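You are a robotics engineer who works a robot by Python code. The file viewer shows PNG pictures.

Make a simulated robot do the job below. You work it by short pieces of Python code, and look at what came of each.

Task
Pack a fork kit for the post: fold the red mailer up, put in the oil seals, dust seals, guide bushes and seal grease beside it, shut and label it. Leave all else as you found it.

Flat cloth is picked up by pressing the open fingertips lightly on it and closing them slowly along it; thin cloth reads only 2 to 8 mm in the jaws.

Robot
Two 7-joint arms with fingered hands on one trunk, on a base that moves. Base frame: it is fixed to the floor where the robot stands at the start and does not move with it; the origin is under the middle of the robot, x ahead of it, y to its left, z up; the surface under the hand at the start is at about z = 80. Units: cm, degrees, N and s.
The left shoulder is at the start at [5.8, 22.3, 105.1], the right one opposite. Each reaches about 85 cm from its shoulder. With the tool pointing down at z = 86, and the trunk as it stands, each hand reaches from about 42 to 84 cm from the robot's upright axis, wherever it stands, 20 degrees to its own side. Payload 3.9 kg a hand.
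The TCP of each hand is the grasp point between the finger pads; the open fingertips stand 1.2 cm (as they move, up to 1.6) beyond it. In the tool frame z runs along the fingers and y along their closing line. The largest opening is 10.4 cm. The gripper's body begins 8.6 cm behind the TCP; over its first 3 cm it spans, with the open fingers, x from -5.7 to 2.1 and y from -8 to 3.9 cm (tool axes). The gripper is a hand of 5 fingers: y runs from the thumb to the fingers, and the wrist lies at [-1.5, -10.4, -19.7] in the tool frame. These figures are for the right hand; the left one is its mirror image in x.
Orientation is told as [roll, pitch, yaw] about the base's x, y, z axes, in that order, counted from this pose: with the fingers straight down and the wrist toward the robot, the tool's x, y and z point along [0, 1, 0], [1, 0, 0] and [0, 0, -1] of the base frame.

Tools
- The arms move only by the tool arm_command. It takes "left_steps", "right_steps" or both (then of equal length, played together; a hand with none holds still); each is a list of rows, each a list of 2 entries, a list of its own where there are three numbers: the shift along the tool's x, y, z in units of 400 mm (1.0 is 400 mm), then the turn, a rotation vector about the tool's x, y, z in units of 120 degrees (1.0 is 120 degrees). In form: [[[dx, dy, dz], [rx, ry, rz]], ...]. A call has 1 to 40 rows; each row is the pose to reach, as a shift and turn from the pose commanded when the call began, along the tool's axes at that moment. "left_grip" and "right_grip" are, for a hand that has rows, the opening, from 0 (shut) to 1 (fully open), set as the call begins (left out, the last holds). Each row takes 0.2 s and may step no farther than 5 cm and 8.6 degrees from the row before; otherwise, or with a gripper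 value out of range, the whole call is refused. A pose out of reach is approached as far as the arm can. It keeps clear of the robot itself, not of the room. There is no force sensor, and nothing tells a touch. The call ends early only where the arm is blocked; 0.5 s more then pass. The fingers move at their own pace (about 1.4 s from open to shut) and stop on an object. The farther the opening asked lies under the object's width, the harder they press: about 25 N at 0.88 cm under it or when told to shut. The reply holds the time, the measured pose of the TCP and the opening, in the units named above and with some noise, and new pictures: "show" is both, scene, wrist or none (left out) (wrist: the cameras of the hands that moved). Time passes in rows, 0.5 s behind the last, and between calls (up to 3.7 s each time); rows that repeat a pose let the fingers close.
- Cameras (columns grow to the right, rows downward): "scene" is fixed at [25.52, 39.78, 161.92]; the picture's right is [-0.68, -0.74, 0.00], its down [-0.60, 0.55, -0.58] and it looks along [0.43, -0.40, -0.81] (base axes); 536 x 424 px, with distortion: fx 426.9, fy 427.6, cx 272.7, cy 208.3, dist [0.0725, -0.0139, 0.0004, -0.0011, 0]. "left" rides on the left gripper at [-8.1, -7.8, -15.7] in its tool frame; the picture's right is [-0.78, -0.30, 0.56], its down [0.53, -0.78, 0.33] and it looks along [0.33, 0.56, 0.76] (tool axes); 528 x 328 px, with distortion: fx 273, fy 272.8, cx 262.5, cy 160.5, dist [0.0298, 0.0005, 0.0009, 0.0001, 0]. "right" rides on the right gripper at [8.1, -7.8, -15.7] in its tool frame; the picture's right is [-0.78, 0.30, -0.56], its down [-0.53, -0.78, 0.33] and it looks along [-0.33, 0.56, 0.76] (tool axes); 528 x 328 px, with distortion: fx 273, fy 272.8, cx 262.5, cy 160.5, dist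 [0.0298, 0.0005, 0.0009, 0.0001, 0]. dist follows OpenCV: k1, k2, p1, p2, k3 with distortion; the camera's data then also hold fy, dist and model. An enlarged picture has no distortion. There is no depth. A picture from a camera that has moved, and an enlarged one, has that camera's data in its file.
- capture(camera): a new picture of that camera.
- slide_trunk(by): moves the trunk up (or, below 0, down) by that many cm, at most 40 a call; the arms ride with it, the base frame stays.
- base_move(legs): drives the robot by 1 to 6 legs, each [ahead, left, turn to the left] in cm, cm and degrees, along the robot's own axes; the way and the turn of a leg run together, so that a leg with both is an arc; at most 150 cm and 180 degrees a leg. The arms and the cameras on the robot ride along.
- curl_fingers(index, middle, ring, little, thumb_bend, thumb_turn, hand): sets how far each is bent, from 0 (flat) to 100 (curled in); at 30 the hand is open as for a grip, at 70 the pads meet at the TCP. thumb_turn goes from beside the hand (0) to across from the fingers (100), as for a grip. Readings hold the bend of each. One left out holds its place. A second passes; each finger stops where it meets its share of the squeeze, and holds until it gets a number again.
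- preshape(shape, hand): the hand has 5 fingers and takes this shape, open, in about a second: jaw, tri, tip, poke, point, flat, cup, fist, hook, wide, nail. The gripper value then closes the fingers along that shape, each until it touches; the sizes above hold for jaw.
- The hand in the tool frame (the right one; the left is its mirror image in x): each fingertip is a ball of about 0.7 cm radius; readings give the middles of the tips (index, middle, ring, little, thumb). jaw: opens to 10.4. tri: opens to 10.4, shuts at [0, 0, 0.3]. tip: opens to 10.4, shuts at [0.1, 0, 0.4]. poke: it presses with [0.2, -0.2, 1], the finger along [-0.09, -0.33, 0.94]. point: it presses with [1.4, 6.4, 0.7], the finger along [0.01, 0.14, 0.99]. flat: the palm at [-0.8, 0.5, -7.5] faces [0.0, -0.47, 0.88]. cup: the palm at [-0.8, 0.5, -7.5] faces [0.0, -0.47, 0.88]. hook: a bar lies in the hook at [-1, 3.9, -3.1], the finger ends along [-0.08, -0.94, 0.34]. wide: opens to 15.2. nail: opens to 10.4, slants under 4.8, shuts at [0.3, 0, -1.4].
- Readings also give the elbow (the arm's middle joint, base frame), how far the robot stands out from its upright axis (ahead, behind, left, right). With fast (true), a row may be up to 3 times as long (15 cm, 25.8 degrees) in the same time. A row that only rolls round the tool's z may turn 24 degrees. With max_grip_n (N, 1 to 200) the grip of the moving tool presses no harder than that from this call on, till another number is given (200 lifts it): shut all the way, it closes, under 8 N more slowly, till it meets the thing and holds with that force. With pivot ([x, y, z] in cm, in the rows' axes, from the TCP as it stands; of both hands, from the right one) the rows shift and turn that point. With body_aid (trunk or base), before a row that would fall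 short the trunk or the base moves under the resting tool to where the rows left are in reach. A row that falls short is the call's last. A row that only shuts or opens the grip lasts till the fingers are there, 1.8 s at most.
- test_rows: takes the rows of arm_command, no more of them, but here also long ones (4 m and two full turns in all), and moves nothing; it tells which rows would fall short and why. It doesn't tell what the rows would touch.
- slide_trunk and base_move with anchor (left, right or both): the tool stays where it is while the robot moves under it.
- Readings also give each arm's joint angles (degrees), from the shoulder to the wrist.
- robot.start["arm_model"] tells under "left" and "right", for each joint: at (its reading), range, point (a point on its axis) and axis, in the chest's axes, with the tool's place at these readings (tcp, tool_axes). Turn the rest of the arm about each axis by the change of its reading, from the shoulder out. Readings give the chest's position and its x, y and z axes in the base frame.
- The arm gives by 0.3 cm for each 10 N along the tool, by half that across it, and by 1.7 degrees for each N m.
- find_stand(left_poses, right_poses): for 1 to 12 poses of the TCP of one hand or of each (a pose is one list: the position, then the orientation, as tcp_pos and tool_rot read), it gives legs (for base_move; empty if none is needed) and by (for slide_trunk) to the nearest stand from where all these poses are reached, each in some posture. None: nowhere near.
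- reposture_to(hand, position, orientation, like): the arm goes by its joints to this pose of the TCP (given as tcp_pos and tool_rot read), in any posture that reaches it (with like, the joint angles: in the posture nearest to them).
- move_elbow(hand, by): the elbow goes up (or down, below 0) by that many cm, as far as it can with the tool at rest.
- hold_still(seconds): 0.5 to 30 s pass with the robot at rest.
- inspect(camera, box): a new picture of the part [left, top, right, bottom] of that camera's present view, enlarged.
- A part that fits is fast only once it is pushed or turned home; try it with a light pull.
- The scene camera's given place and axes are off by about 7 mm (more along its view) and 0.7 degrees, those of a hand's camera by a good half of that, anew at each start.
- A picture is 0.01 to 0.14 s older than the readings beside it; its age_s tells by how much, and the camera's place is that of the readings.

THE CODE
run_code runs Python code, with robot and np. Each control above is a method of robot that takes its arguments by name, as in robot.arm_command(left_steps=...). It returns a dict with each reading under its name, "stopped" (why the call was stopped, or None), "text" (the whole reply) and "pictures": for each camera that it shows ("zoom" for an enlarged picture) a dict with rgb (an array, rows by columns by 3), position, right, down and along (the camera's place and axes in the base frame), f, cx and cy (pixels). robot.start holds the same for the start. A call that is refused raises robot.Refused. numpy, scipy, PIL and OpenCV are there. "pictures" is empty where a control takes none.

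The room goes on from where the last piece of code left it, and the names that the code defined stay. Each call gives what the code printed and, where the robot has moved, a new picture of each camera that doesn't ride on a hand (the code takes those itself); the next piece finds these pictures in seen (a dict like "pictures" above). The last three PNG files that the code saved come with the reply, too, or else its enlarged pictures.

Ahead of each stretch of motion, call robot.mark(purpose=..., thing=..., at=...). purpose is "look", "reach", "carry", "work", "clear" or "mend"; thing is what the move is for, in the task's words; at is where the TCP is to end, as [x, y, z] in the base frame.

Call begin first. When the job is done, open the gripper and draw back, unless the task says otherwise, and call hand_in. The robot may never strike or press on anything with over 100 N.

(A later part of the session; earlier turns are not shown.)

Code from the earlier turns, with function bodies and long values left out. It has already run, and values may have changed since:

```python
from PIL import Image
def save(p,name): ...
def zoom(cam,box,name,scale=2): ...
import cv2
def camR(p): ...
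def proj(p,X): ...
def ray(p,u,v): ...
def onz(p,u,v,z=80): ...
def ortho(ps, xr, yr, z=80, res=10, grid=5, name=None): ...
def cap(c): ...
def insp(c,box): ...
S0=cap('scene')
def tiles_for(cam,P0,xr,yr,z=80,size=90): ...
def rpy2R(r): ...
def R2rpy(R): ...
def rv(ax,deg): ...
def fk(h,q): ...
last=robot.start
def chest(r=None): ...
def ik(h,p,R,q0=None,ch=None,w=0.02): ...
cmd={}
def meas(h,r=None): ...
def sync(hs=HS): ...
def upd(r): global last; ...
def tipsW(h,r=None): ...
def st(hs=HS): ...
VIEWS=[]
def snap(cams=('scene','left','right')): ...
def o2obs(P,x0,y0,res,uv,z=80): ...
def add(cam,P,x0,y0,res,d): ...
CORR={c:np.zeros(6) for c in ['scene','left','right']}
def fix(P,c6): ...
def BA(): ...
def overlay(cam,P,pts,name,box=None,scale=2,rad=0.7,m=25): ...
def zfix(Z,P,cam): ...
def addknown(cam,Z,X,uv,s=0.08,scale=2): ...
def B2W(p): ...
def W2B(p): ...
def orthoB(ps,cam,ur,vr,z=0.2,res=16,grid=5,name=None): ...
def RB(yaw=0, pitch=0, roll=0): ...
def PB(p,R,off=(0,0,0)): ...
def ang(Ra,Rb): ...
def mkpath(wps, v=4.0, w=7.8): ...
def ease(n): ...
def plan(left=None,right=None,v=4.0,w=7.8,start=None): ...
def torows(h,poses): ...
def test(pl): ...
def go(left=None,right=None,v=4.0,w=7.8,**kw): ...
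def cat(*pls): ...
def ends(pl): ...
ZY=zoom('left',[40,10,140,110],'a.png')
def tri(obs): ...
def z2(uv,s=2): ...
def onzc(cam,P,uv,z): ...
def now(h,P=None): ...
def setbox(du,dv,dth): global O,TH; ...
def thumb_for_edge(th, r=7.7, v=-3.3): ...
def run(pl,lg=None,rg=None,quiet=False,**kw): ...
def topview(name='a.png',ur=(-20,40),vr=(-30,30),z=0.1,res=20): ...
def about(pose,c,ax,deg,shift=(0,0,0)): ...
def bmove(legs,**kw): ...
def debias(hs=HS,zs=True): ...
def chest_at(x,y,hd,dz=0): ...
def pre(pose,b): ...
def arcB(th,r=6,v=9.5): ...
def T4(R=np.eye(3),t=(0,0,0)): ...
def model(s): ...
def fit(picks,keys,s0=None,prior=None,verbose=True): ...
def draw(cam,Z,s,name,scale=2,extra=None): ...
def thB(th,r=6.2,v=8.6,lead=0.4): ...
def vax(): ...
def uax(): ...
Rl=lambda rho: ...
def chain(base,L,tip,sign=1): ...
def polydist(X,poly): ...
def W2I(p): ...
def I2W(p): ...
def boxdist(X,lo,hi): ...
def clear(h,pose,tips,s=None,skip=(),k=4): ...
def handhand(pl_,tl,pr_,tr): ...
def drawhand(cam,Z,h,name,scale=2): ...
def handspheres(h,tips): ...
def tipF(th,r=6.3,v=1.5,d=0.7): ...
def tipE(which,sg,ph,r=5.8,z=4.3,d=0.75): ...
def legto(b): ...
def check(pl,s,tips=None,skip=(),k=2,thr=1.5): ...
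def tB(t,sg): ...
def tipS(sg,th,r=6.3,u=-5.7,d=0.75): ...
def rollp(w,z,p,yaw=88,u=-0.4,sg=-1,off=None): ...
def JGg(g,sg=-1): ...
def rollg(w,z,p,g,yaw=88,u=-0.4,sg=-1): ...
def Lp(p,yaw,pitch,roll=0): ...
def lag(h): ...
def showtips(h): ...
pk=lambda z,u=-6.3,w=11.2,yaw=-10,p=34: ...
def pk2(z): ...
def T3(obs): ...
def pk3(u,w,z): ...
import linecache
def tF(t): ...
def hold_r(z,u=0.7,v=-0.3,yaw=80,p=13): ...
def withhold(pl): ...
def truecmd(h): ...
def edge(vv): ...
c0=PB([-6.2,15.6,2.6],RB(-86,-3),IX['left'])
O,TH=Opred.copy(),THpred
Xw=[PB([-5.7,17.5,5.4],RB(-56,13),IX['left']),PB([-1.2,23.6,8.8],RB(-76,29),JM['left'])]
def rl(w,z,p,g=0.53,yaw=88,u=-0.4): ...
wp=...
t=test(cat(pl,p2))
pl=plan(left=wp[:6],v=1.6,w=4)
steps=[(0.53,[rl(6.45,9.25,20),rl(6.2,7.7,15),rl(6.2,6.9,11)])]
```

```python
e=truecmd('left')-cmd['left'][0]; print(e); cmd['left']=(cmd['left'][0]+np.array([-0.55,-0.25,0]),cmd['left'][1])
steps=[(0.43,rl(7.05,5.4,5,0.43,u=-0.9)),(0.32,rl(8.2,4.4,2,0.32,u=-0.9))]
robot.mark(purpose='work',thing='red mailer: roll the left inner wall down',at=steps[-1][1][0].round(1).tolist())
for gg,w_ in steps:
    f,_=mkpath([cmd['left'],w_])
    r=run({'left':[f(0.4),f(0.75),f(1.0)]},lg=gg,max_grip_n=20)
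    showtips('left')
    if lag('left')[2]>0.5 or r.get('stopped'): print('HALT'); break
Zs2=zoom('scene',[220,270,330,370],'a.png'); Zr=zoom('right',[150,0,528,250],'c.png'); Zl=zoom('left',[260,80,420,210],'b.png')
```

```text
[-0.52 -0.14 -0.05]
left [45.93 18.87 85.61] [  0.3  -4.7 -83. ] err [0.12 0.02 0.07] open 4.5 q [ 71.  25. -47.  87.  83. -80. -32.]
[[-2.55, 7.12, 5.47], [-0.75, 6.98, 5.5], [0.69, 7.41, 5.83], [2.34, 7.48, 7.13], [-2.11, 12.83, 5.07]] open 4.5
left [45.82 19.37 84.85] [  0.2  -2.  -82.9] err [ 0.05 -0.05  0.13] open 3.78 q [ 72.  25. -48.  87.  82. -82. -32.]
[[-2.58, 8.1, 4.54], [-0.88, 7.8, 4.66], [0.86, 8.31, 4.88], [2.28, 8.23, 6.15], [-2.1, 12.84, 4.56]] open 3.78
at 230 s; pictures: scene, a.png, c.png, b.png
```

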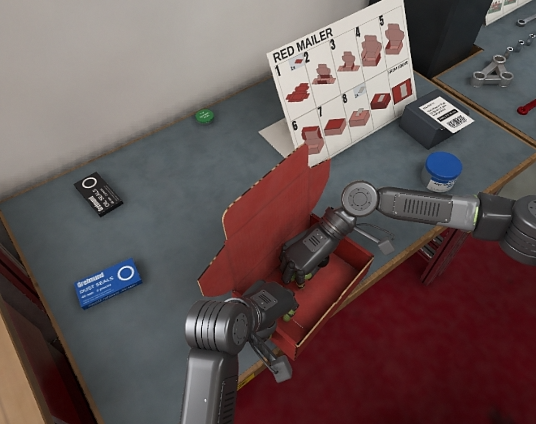

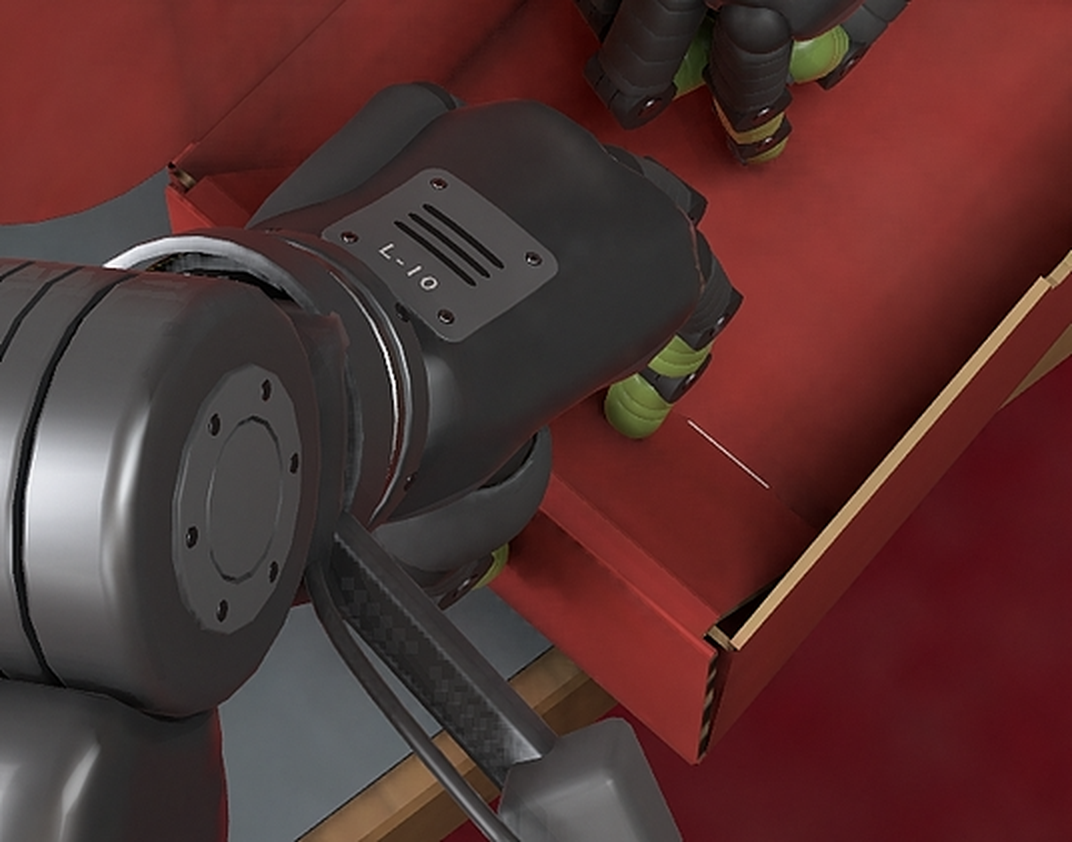

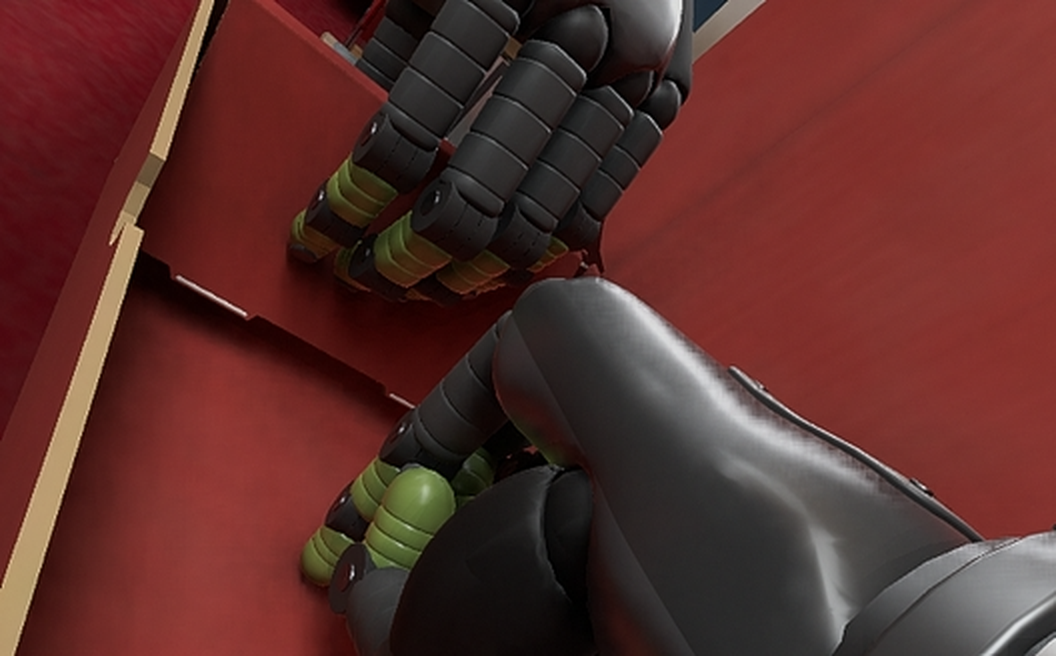

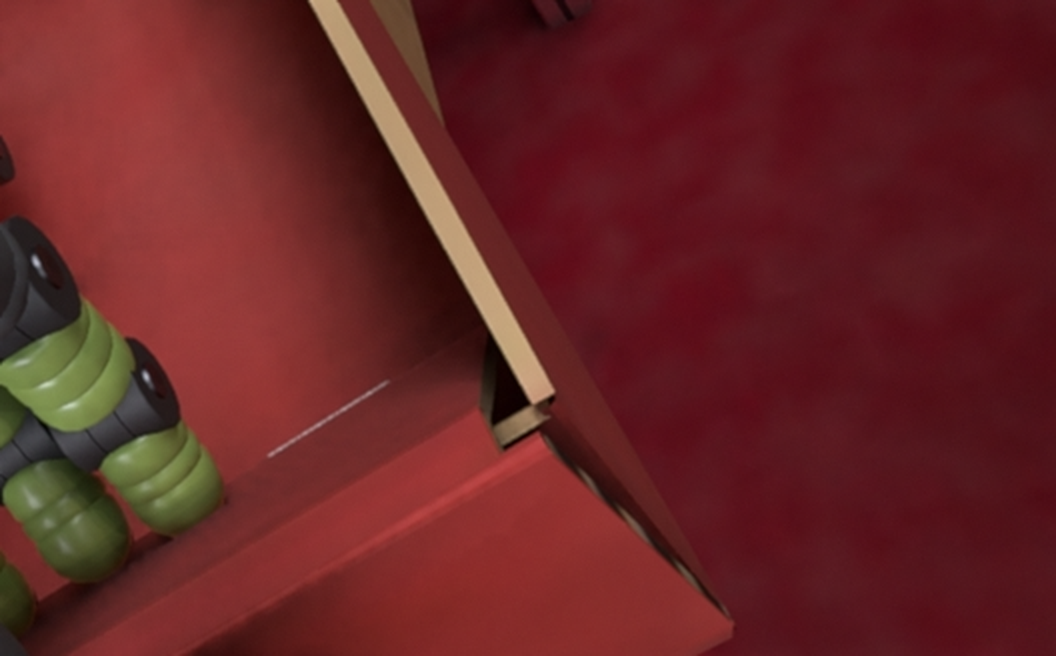

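```python
s3=rl(9.4,3.5,1,0.2,yaw=89,u=-0.9); s4=(B2W([-2.0,11.75,3.5]),RB(-90,0))
robot.mark(purpose='work',thing='red mailer: pinch the left inner wall home',at=s4[0].round(1).tolist())
f,_=mkpath([cmd['left'],s3,s4])
r=run({'left':[f(0.4),f(0.72),f(0.92),f(1.0),f(1.0)]},lg=0.0,max_grip_n=28)
showtips('left'); st(['right'])
Zs2=zoom('scene',[220,270,330,370],'a.png'); Zr=zoom('right',[170,40,330,170],'c.png'); Zl=zoom('left',[260,80,420,210],'b.png')
```

```text
left [45.8 20.6 84. ] [  0.7  -0.3 -84.9] err [ 0.07 -0.04  0.5 ] open 2.42 q [ 72.  26. -49.  86.  82. -83. -35.]
[[-2.55, 9.96, 3.56], [-0.81, 9.78, 3.68], [0.89, 9.83, 4.06], [2.33, 10.01, 5.24], [-1.98, 13.1, 3.77]] open 2.42
right [49.86  9.38 81.18] [  0.2 -17.   85.2] err [-0.08 -0.37  0.79] open 0.0 q [ 86.  30. -82.  68. 127. -57. -66.]
at 232 s; pictures: scene, a.png, c.png, b.png
```

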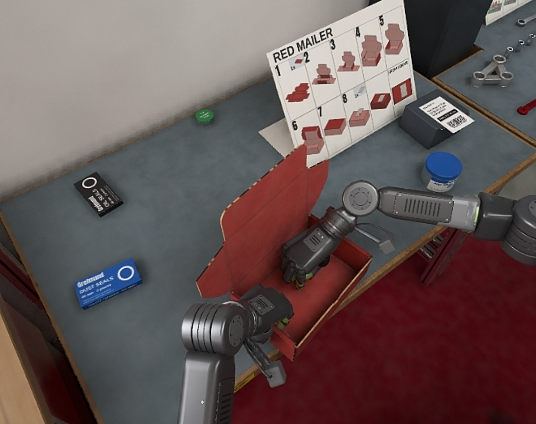

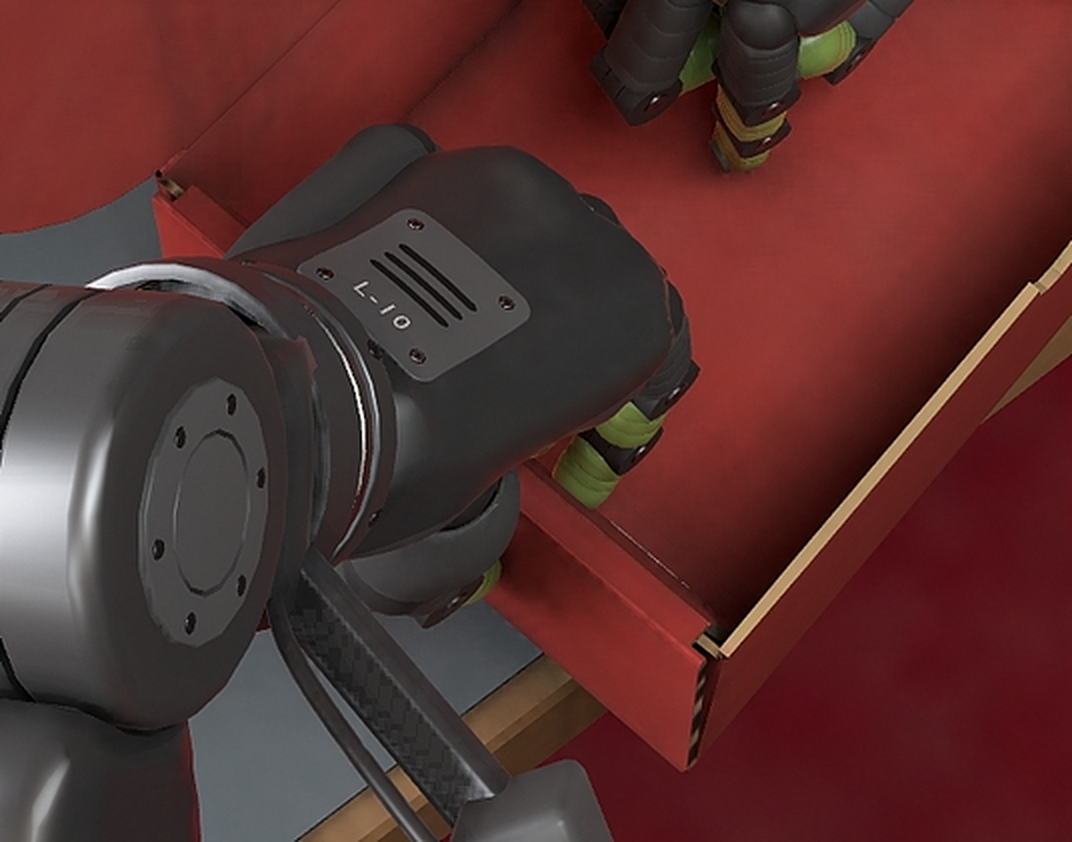

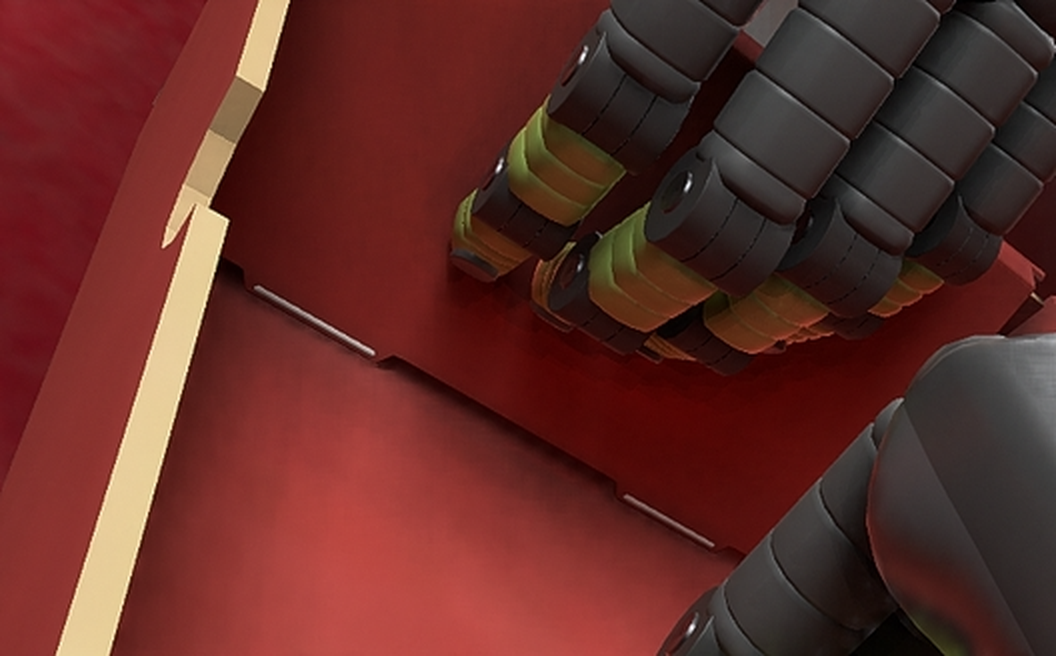

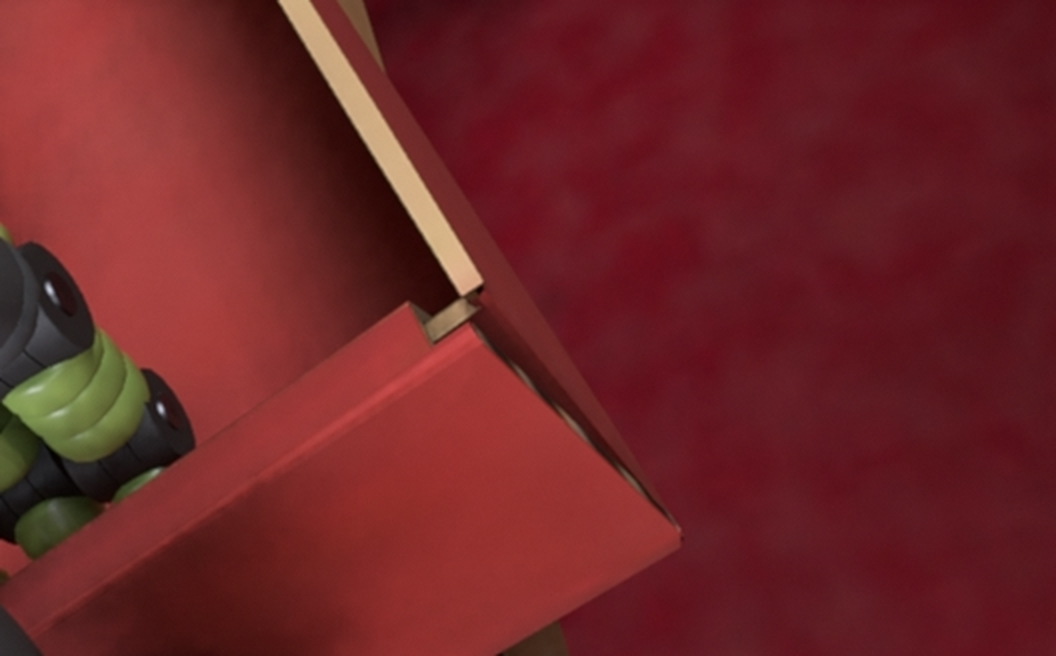

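```python
p0,R0=cmd['left']
r=run({'left':[(p0+[0,0,0.4],R0),(p0+[0,0,0.72],R0),(p0+[0,0,0.72],R0)]},lg=0.0,max_grip_n=200)
showtips('left')
Zr0=zoom('right',[170,40,330,170],'a.png')
r=upd(robot.hold_still(seconds=2)); st(); showtips('left')
Zr=zoom('right',[170,40,330,170],'c.png'); Zl=zoom('left',[260,80,420,210],'b.png')
```

```text
left [45.84 20.87 84.07] [  0.4   0.1 -84.8] err [ 0.11  0.23 -0.15] open 1.82 q [ 72.  26. -49.  86.  82. -84. -35.]
[[-2.22, 10.32, 3.81], [-0.77, 10.37, 3.75], [0.92, 10.32, 4.05], [2.23, 10.51, 5.32], [-1.9, 13.5, 3.81]] open 1.82
left [45.77 20.74 84.04] [  0.4  -0.1 -84.8] err [ 0.04  0.1  -0.18] open 1.2 q [ 72.  26. -49.  86.  82. -84. -35.]
right [50.04  9.98 81.2 ] [  0.1 -17.1  85.2] err [0.1  0.23 0.81] open 0.0 q [ 86.  30. -82.  68. 127. -57. -66.]
[[-2.52, 10.68, 3.77], [-0.85, 10.55, 3.73], [0.74, 10.58, 4.14], [2.23, 10.74, 5.31], [-1.92, 12.88, 3.89]] open 1.2
at 236 s; pictures: scene, a.png, c.png, b.png
```

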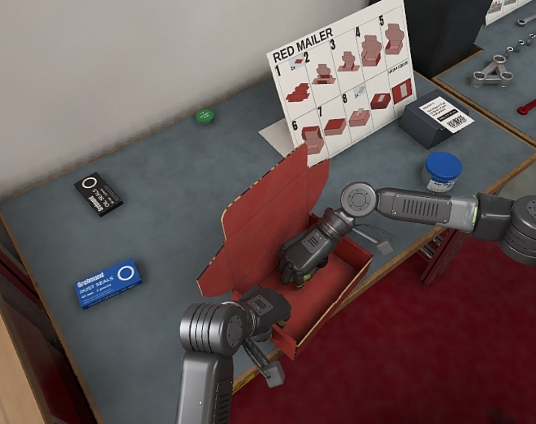

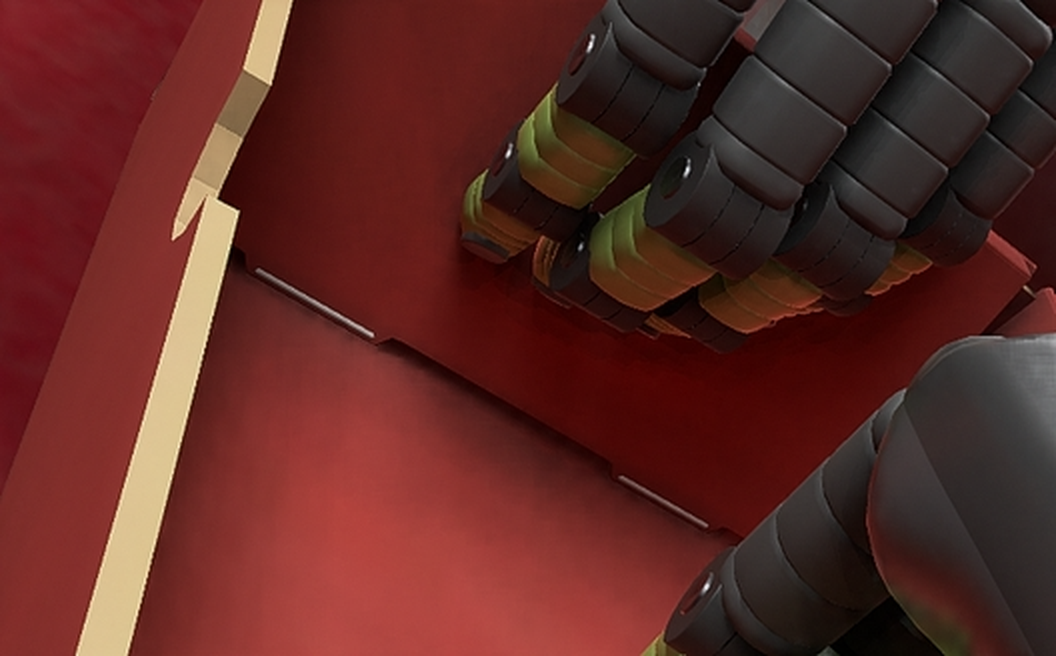

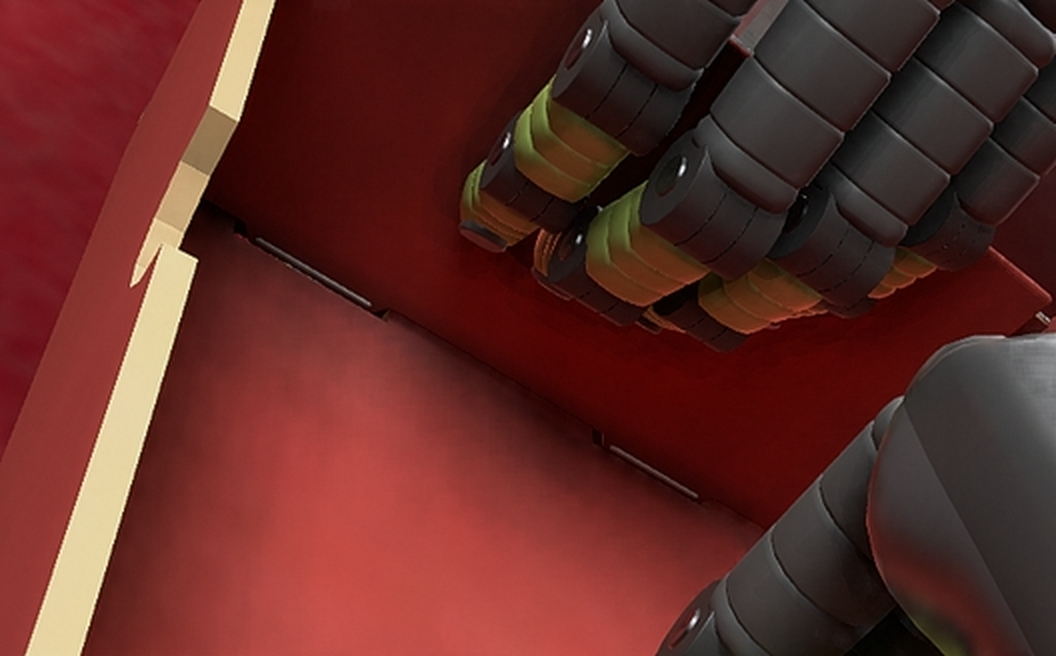

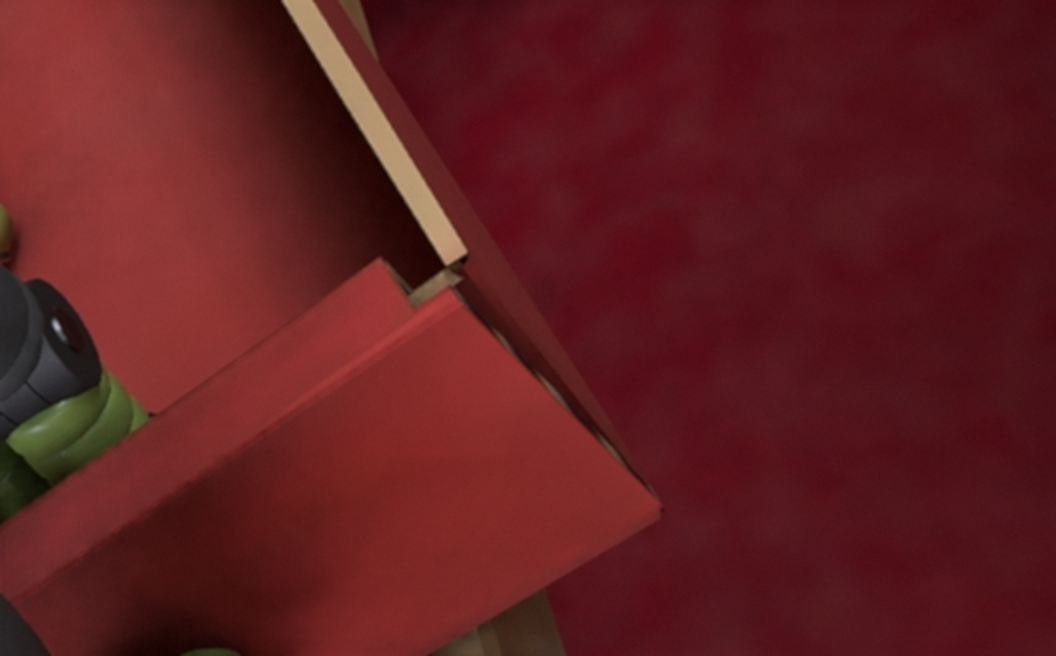

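```python
X=np.array([[98.5,-35,82]])
crops=[]
for i,V in enumerate(VIEWS):
    for c in ('left','right'):
        if c not in V: continue
        Pc=fix(V[c],CORR[c])
        if (X[0]-Pc['position'])@np.array(Pc['along'])<5: continue
        u,v=proj(Pc,X)[0]
        if 5<u<523 and 5<v<323:
            im=np.asarray(V[c]['rgb']).astype('uint8'); im=cv2.copyMakeBorder(im,30,30,30,30,cv2.BORDER_CONSTANT)
            cr=cv2.resize(im[int(v):int(v)+60,int(u):int(u)+60],None,fx=3,fy=3,interpolation=cv2.INTER_CUBIC).copy()
            cv2.putText(cr,f'{i}{c[0]}',(2,12),0,0.45,(0,255,255),1); crops.append(cr)
print(len(crops))
while len(crops)%6: crops.append(np.zeros_like(crops[0]))
Image.fromarray(np.vstack([np.hstack(crops[i:i+6]) for i in range(0,min(len(crops),30),6)])).save('a.png')
Zs=zoom('scene',[180,0,536,230],'b.png')
P=snap(); Image.fromarray(np.hstack([np.asarray(P[c]['rgb']).astype('uint8') for c in ('left','right')])).save('c.png')
```

```text
54
at 236 s; pictures: a.png, b.png, c.png
```

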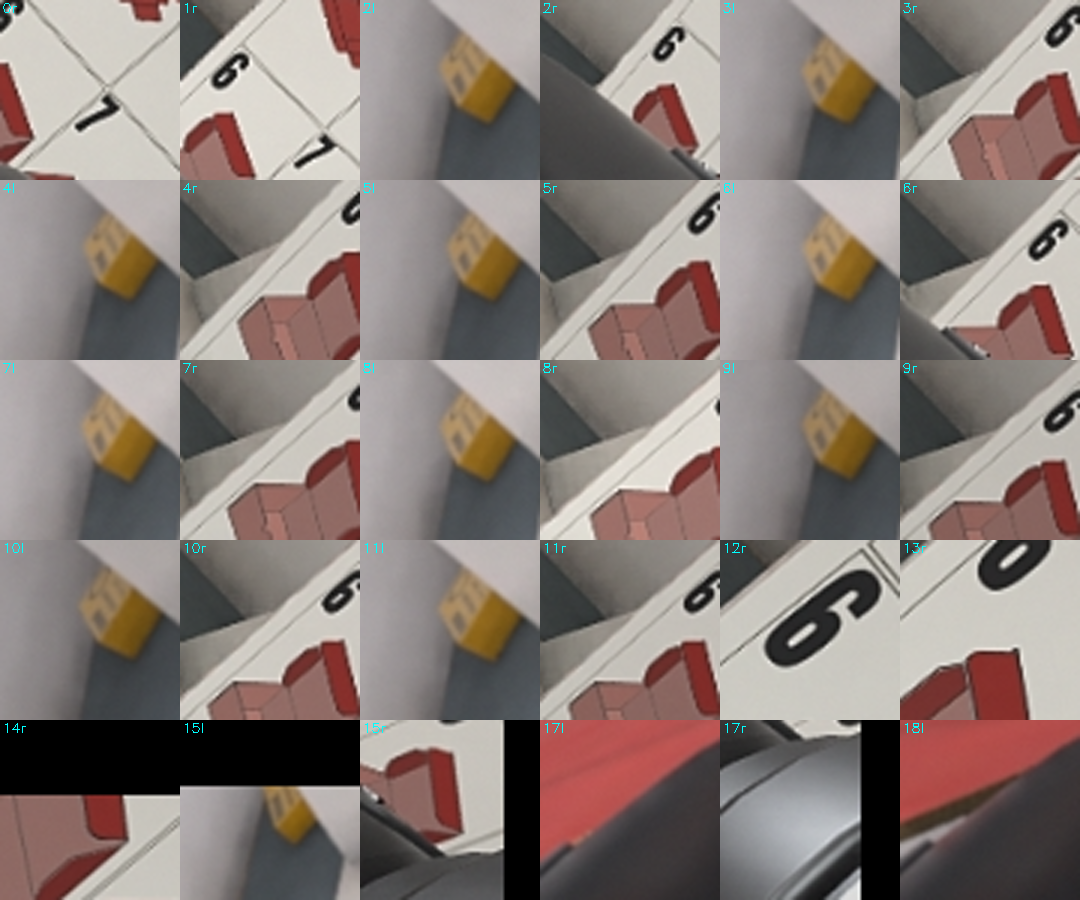

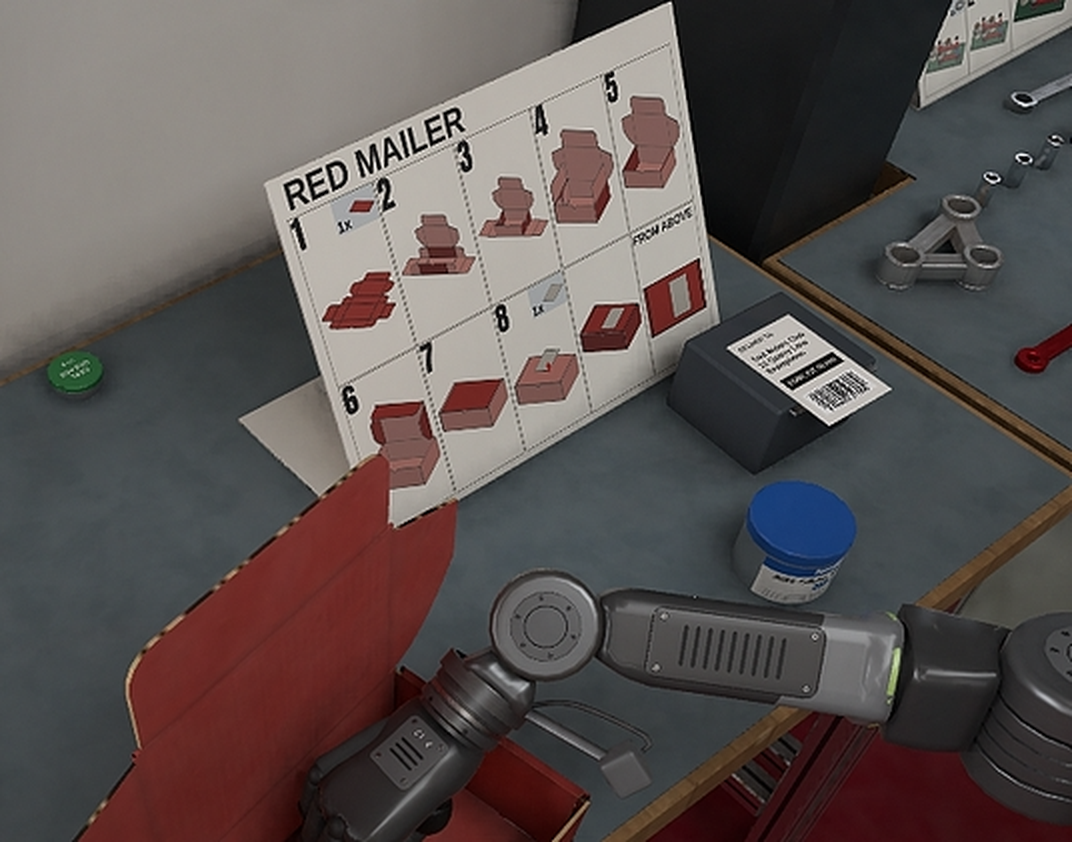

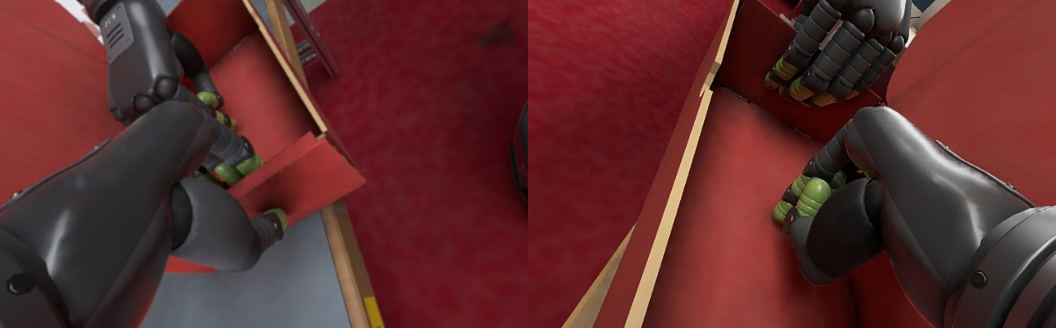

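```python
def cropview(i,c,box,k,name):
    im=np.asarray(VIEWS[i][c]['rgb']).astype('uint8')[box[1]:box[3],box[0]:box[2]]
    im=cv2.resize(im,None,fx=k,fy=k,interpolation=cv2.INTER_CUBIC); Image.fromarray(im).save(name)
cropview(3,'left',(0,0,528,328),2,'a.png')
for i in (2,3,11,15): print(i,proj(fix(VIEWS[i]['left'],CORR['left']),X),VIEWS[i]['left']['position'])
# average of the near-identical views for a sharper picture
u,v=proj(fix(VIEWS[3]['left'],CORR['left']),X)[0]; bx=(int(u)-30,max(0,int(v)-30),int(u)+30,max(0,int(v)-30)+60); print(bx)
cropview(3,'left',bx,14,'b.png')
cropview(0,'right',(0,0,528,328),2,'c.png')
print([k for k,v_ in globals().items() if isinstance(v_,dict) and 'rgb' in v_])
```

```text
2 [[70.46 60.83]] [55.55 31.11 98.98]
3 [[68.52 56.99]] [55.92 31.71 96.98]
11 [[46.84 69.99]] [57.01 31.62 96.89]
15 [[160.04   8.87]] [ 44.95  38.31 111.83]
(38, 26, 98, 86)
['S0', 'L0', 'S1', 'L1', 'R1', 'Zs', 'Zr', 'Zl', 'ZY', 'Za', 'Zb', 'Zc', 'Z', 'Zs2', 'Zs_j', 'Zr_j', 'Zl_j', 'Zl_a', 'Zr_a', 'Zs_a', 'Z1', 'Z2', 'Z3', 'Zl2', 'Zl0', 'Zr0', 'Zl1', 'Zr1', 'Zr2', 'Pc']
at 236 s; pictures: a.png, b.png, c.png
```

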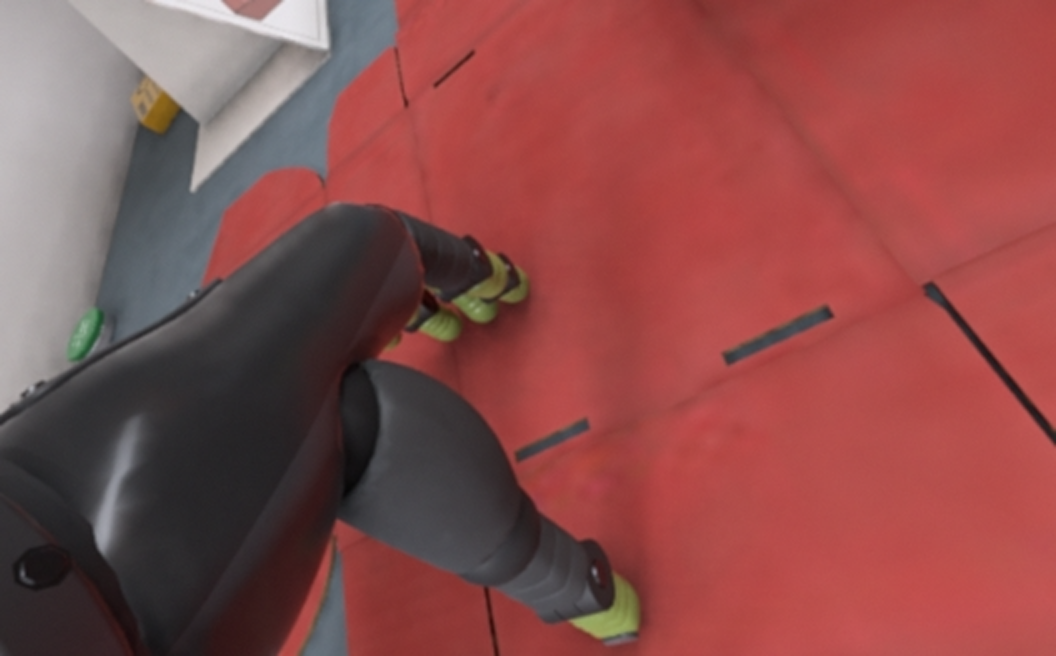

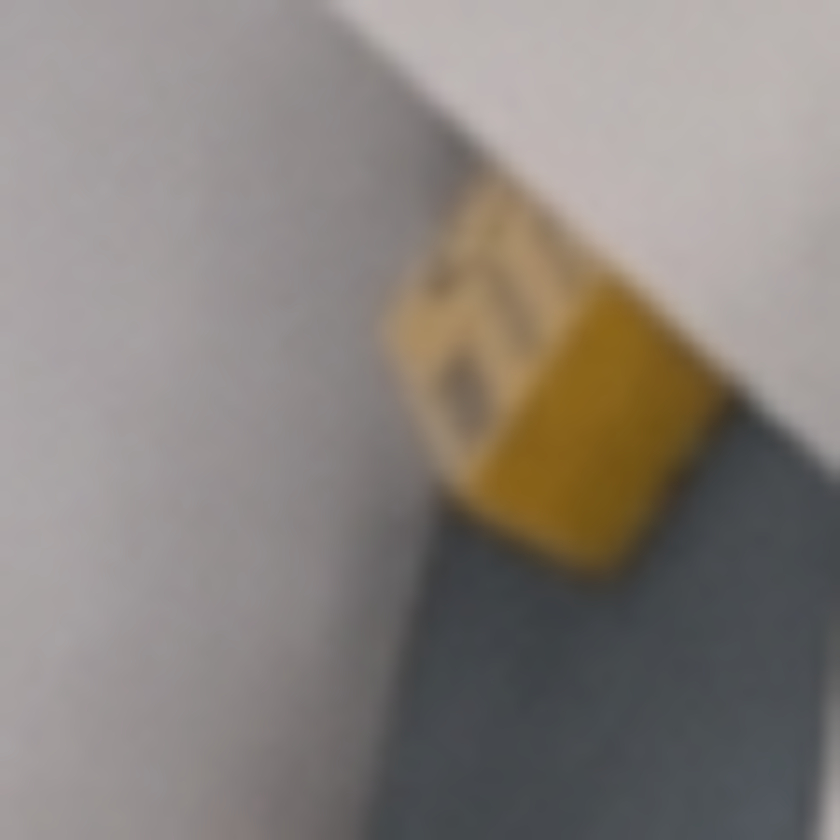

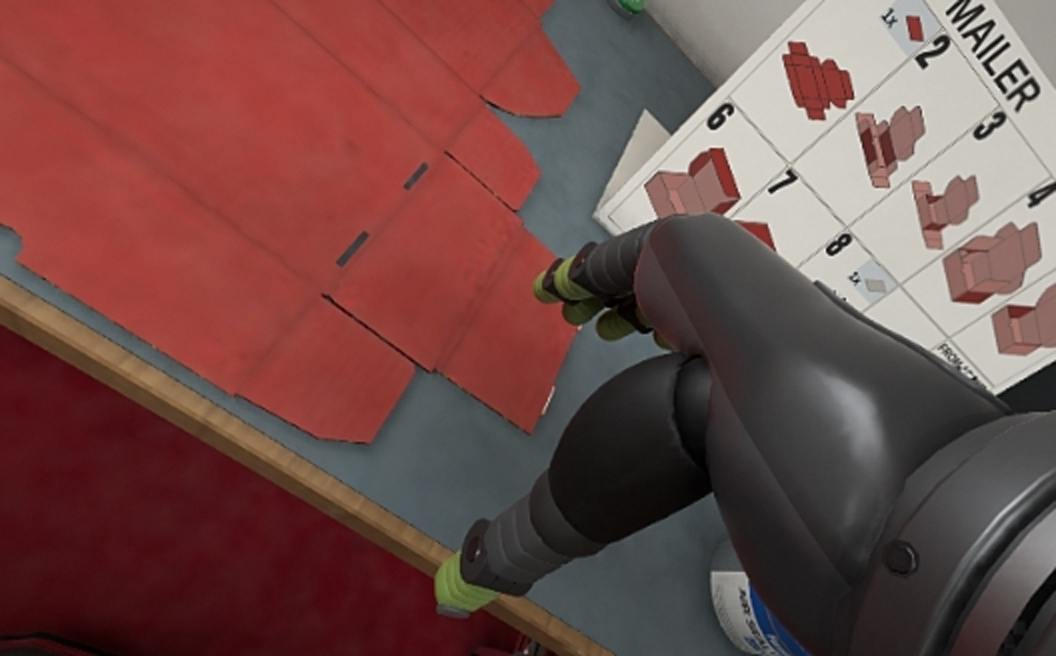

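```python
im=Image.fromarray(np.asarray(ZY['rgb']).astype('uint8')); im.resize((im.width*2,im.height*2),Image.LANCZOS).save('a.png'); print(ZY['position'],ZY['f'])
# card corners from the scene zoom
Sc=zoom('scene',[180,0,536,230],'b.png')
bl=onzc('scene',Sc,z2((394,527)),80.2); print('front left foot',bl)
print('foot back left',onzc('scene',Sc,z2((239,418)),80.2))
print('front right foot',onzc('scene',Sc,z2((720,327)),80.2))
def ray(cam,Z,uv):
    Zf=fix(Z,CORR[cam]); d=np.array(Zf['along'])+np.array(Zf['right'])*(uv[0]-Zf['cx'])/Zf['f']+np.array(Zf['down'])*(uv[1]-Zf['cy'])/Zf['f']; return np.array(Zf['position']),d/np.linalg.norm(d)
for nm,uv in (('TL',(265,185)),('TR',(671,2))):
    o,d=ray('scene',Sc,z2(uv)); print(nm,[(o+d*(z-o[2])/d[2]).round(1).tolist() for z in (100,104,108,112)])
```

```text
[55.55 31.11 98.98] 906.3
front left foot [ 72.02 -16.08  80.2 ]
foot back left [ 90.39 -15.01  80.2 ]
front right foot [ 68.96 -56.83  80.2 ]
TL [[93.0, -20.6, 100.0], [88.6, -16.8, 104.0], [84.3, -12.9, 108.0], [79.9, -9.0, 112.0]]
TR [[88.7, -67.1, 100.0], [84.7, -60.3, 104.0], [80.6, -53.4, 108.0], [76.5, -46.6, 112.0]]
at 236 s; pictures: a.png, b.png
```

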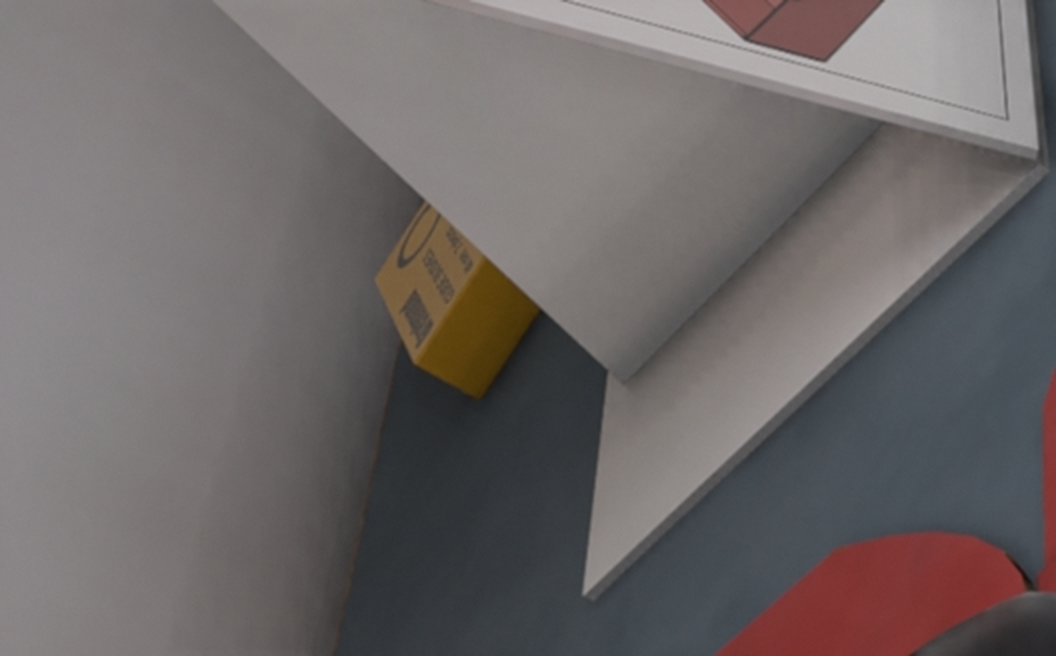

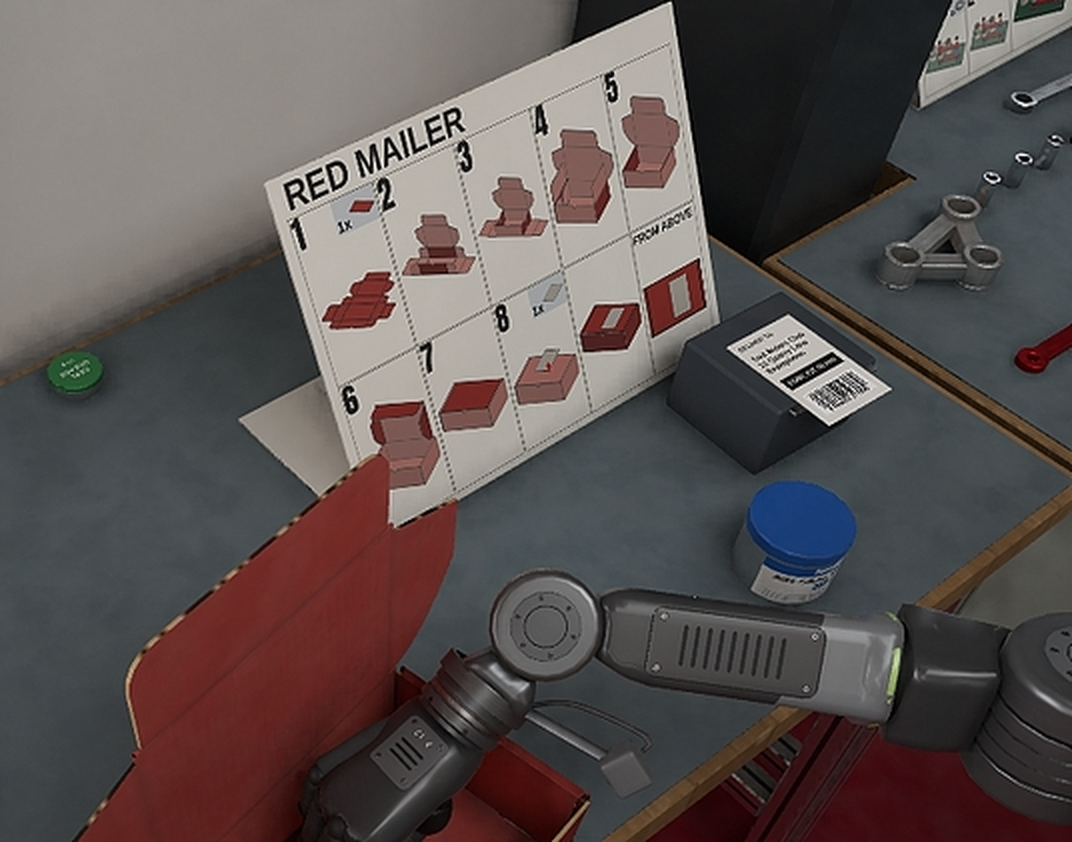

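```python
c0=onzc('left',ZY,z2((479,398)),80.0); print(c0)
o,d=ray('left',ZY,z2((413,363))); t=((c0[:2]-o[:2])@d[:2])/(d[:2]@d[:2]); top=o+d*t; print('top',top)
hB=top[2]
for uv in ((376,279),(485,257),(424,203)): print(uv,onzc('left',ZY,z2(uv),hB))
print('bottom cut',onzc('left',ZY,z2((541,312)),80.0))
print('foot',onzc('left',ZY,z2((590,598)),80.1),onzc('left',ZY,z2((1045,175)),80.1),'leg',onzc('left',ZY,z2((627,381)),80.4),onzc('left',ZY,z2((882,125)),80.4),onzc('left',ZY,z2((608,372)),80.4))
print('wall',onzc('left',ZY,z2((338,650)),80),onzc('left',ZY,z2((400,345)),80))
o,d=ray('left',ZY,z2((214,0))); L_=onzc('left',ZY,z2((627,381)),80.4); print('leg edge',[(o+d*(y-o[1])/d[1]).round(1) for y in (L_[1],L_[1]+0.3)])
for nm,uv in (('tin',(76,372)),): print(nm,onzc('scene',Sc,z2(uv),82))
print('wall line',onzc('scene',Sc,z2((0,378)),80),onzc('scene',Sc,z2((280,250)),80))
```

```text
Traceback (most recent call last):
  File "code167", line 1, in <module>
    c0=onzc('left',ZY,z2((479,398)),80.0); print(c0)
  File "code18", line 8, in onzc
    def onzc(cam,P,uv,z): return onz(fix(P,CORR[cam]),*uv,z)
                                 ~~~^^^^^^^^^^^^^^^^^^^^^^^^
  File "code5", line 26, in onz
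    o,w=ray(p,u,v); return o+w*(z-o[2])/w[2]
        ~~~^^^^^^^
  File "code166", line 9, in ray
    Zf=fix(Z,CORR[cam]); d=np.array(Zf['along'])+np.array(Zf['right'])*(uv[0]-Zf['cx'])/Zf['f']+np.array(Zf['down'])*(uv[1]-Zf['cy'])/Zf['f']; return np.array(Zf['position']),d/np.linalg.norm(d)
             ~~~~^^^^^
TypeError: unhashable type: 'dict'
at 236 s; pictures: none, as the robot has not moved
```

```python
rayc=ray
src=''.join(linecache.cache['code5'][2])
import ast
for n in ast.parse(src).body:
    if isinstance(n,ast.FunctionDef) and n.name=='ray': exec(ast.get_source_segment(src,n)); print(ast.get_source_segment(src,n))
c0=onzc('left',ZY,z2((479,398)),80.0); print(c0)
o,d=rayc('left',ZY,z2((413,363))); t=((c0[:2]-o[:2])@d[:2])/(d[:2]@d[:2]); top=o+d*t; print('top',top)
hB=top[2]
for uv in ((376,279),(485,257),(424,203)): print(uv,onzc('left',ZY,z2(uv),hB))
print('bottom cut',onzc('left',ZY,z2((541,312)),80.0))
print('foot',onzc('left',ZY,z2((590,598)),80.1),onzc('left',ZY,z2((1045,175)),80.1),'leg',onzc('left',ZY,z2((627,381)),80.4),onzc('left',ZY,z2((882,125)),80.4),onzc('left',ZY,z2((608,372)),80.4))
print('wall',onzc('left',ZY,z2((338,650)),80),onzc('left',ZY,z2((400,345)),80))
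o,d=rayc('left',ZY,z2((214,0))); L_=onzc('left',ZY,z2((627,381)),80.4); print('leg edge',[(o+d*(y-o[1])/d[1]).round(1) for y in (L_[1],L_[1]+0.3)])
for nm,uv in (('tin',(76,372)),): print(nm,onzc('scene',Sc,z2(uv),82))
print('wall line',onzc('scene',Sc,z2((0,378)),80),onzc('scene',Sc,z2((280,250)),80))
```

```text
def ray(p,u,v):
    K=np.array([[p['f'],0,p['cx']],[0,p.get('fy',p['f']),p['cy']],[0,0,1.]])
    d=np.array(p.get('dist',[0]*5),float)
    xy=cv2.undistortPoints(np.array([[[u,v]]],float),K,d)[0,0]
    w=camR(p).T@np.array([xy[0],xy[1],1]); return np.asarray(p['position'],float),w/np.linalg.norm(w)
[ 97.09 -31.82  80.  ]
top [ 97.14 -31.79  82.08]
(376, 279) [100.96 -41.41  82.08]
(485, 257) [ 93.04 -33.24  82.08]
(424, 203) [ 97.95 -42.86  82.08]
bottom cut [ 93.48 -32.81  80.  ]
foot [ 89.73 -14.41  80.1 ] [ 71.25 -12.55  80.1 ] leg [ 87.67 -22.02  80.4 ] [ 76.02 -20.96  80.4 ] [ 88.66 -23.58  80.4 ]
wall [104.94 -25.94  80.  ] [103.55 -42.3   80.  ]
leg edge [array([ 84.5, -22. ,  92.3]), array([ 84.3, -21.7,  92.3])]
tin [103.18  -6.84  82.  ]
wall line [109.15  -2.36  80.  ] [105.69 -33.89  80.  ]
at 236 s; pictures: none, as the robot has not moved
```

```python
bx,by,bh=last['robot x, y, heading']
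def probe(h,p,R):
    try:
        t=robot.test_rows(**{h+'_steps':torows(h,[(np.array(p,float),R)])}); return t['text'].split('\n')[0]
    except Exception as e: return 'ERR '+str(e)
def Rw(yaw,pitch,roll=0): return RB(yaw-TH,pitch,roll)
for z in (83,95):
  for d in (84,88,92,96,100,104,108,112):
    p=np.array([bx,by,0])+rv([0,0,1],bh)@np.array([d,22,z])
    print(z,d,probe('left',p,Rw(bh,45))[:260])
im=Image.fromarray(np.asarray(S0['rgb']).astype('uint8')); im.resize((im.width*2,im.height*2),Image.LANCZOS).save('a.png')
```

```text
83 84 every row is in reach
83 88 every row is in reach
83 92 left hand would fall short: row 1 (row 1: the arm is stretched; short by 4.8 cm and 10.0 degrees; the last pose is in reach with the trunk moved by -15.0 cm; with body_aid the robot looks for a place from which the rows are in reach)
83 96 left hand would fall short: row 1 (row 1: the arm is stretched; short by 9.9 cm and 21.0 degrees; the last pose is in reach with the trunk moved by -15.0 cm; with body_aid the robot looks for a place from which the rows are in reach)
83 100 left hand would fall short: row 1 (row 1: the arm is stretched; short by 15.8 cm and 30.0 degrees; no clear posture reaches the last pose from here; it does with the base 10.0 cm ahead and 0.0 to the left and the trunk moved by -15.0; with body_aid the robot l
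83 104 left hand would fall short: row 1 (row 1: joint 4 at its end (1 is at the shoulder); short by 21.7 cm and 38.0 degrees; no clear posture reaches the last pose from here; it does with the base 20.0 cm ahead and 0.0 to the left and the trunk moved by -15.0; with
83 108 left hand would fall short: row 1 (row 1: the arm is stretched; short by 27.2 cm and 45.0 degrees; no clear posture reaches the last pose from here; it does with the base 20.0 cm ahead and 0.0 to the left and the trunk moved by -15.0; with body_aid the robot l
83 112 left hand would fall short: row 1 (row 1: the arm is stretched; short by 32.8 cm and 51.0 degrees; no clear posture reaches the last pose from here; it does with the base 20.0 cm ahead and 0.0 to the left and the trunk moved by -15.0; with body_aid the robot l
95 84 every row is in reach
95 88 every row is in reach
95 92 left hand would fall short: row 1 (row 1: the arm is stretched; short by 2.7 cm and 5.0 degrees; the last pose is in reach with the trunk moved by -5.0 cm; with body_aid the robot looks for a place from which the rows are in reach)
95 96 left hand would fall short: row 1 (row 1: the arm is stretched; short by 8.4 cm and 16.0 degrees; the last pose is in reach with the trunk moved by -15.0 cm; with body_aid the robot looks for a place from which the rows are in reach)
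95 100 left hand would fall short: row 1 (row 1: the arm is stretched; short by 14.6 cm and 27.0 degrees; no clear posture reaches the last pose from here; it does with the base 10.0 cm ahead and 0.0 to the left and the trunk moved by -15.0; with body_aid the robot l
95 104 left hand would fall short: row 1 (row 1: the arm is stretched; short by 21.0 cm and 36.0 degrees; no clear posture reaches the last pose from here; it does with the base 20.0 cm ahead and 0.0 to the left; with body_aid the robot looks for a place from which t
95 108 left hand would fall short: row 1 (row 1: the arm is stretched; short by 26.9 cm and 43.0 degrees; no clear posture reaches the last pose from here; it does with the base 20.0 cm ahead and 0.0 to the left and the trunk moved by -15.0; with body_aid the robot l
95 112 left hand would fall short: row 1 (row 1: the arm is stretched; short by 32.4 cm and 49.0 degrees; no clear posture reaches the last pose from here; it does with the base 30.0 cm ahead and 0.0 to the left; with body_aid the robot looks for a place from which t
at 236 s; pictures: scene, a.png
```

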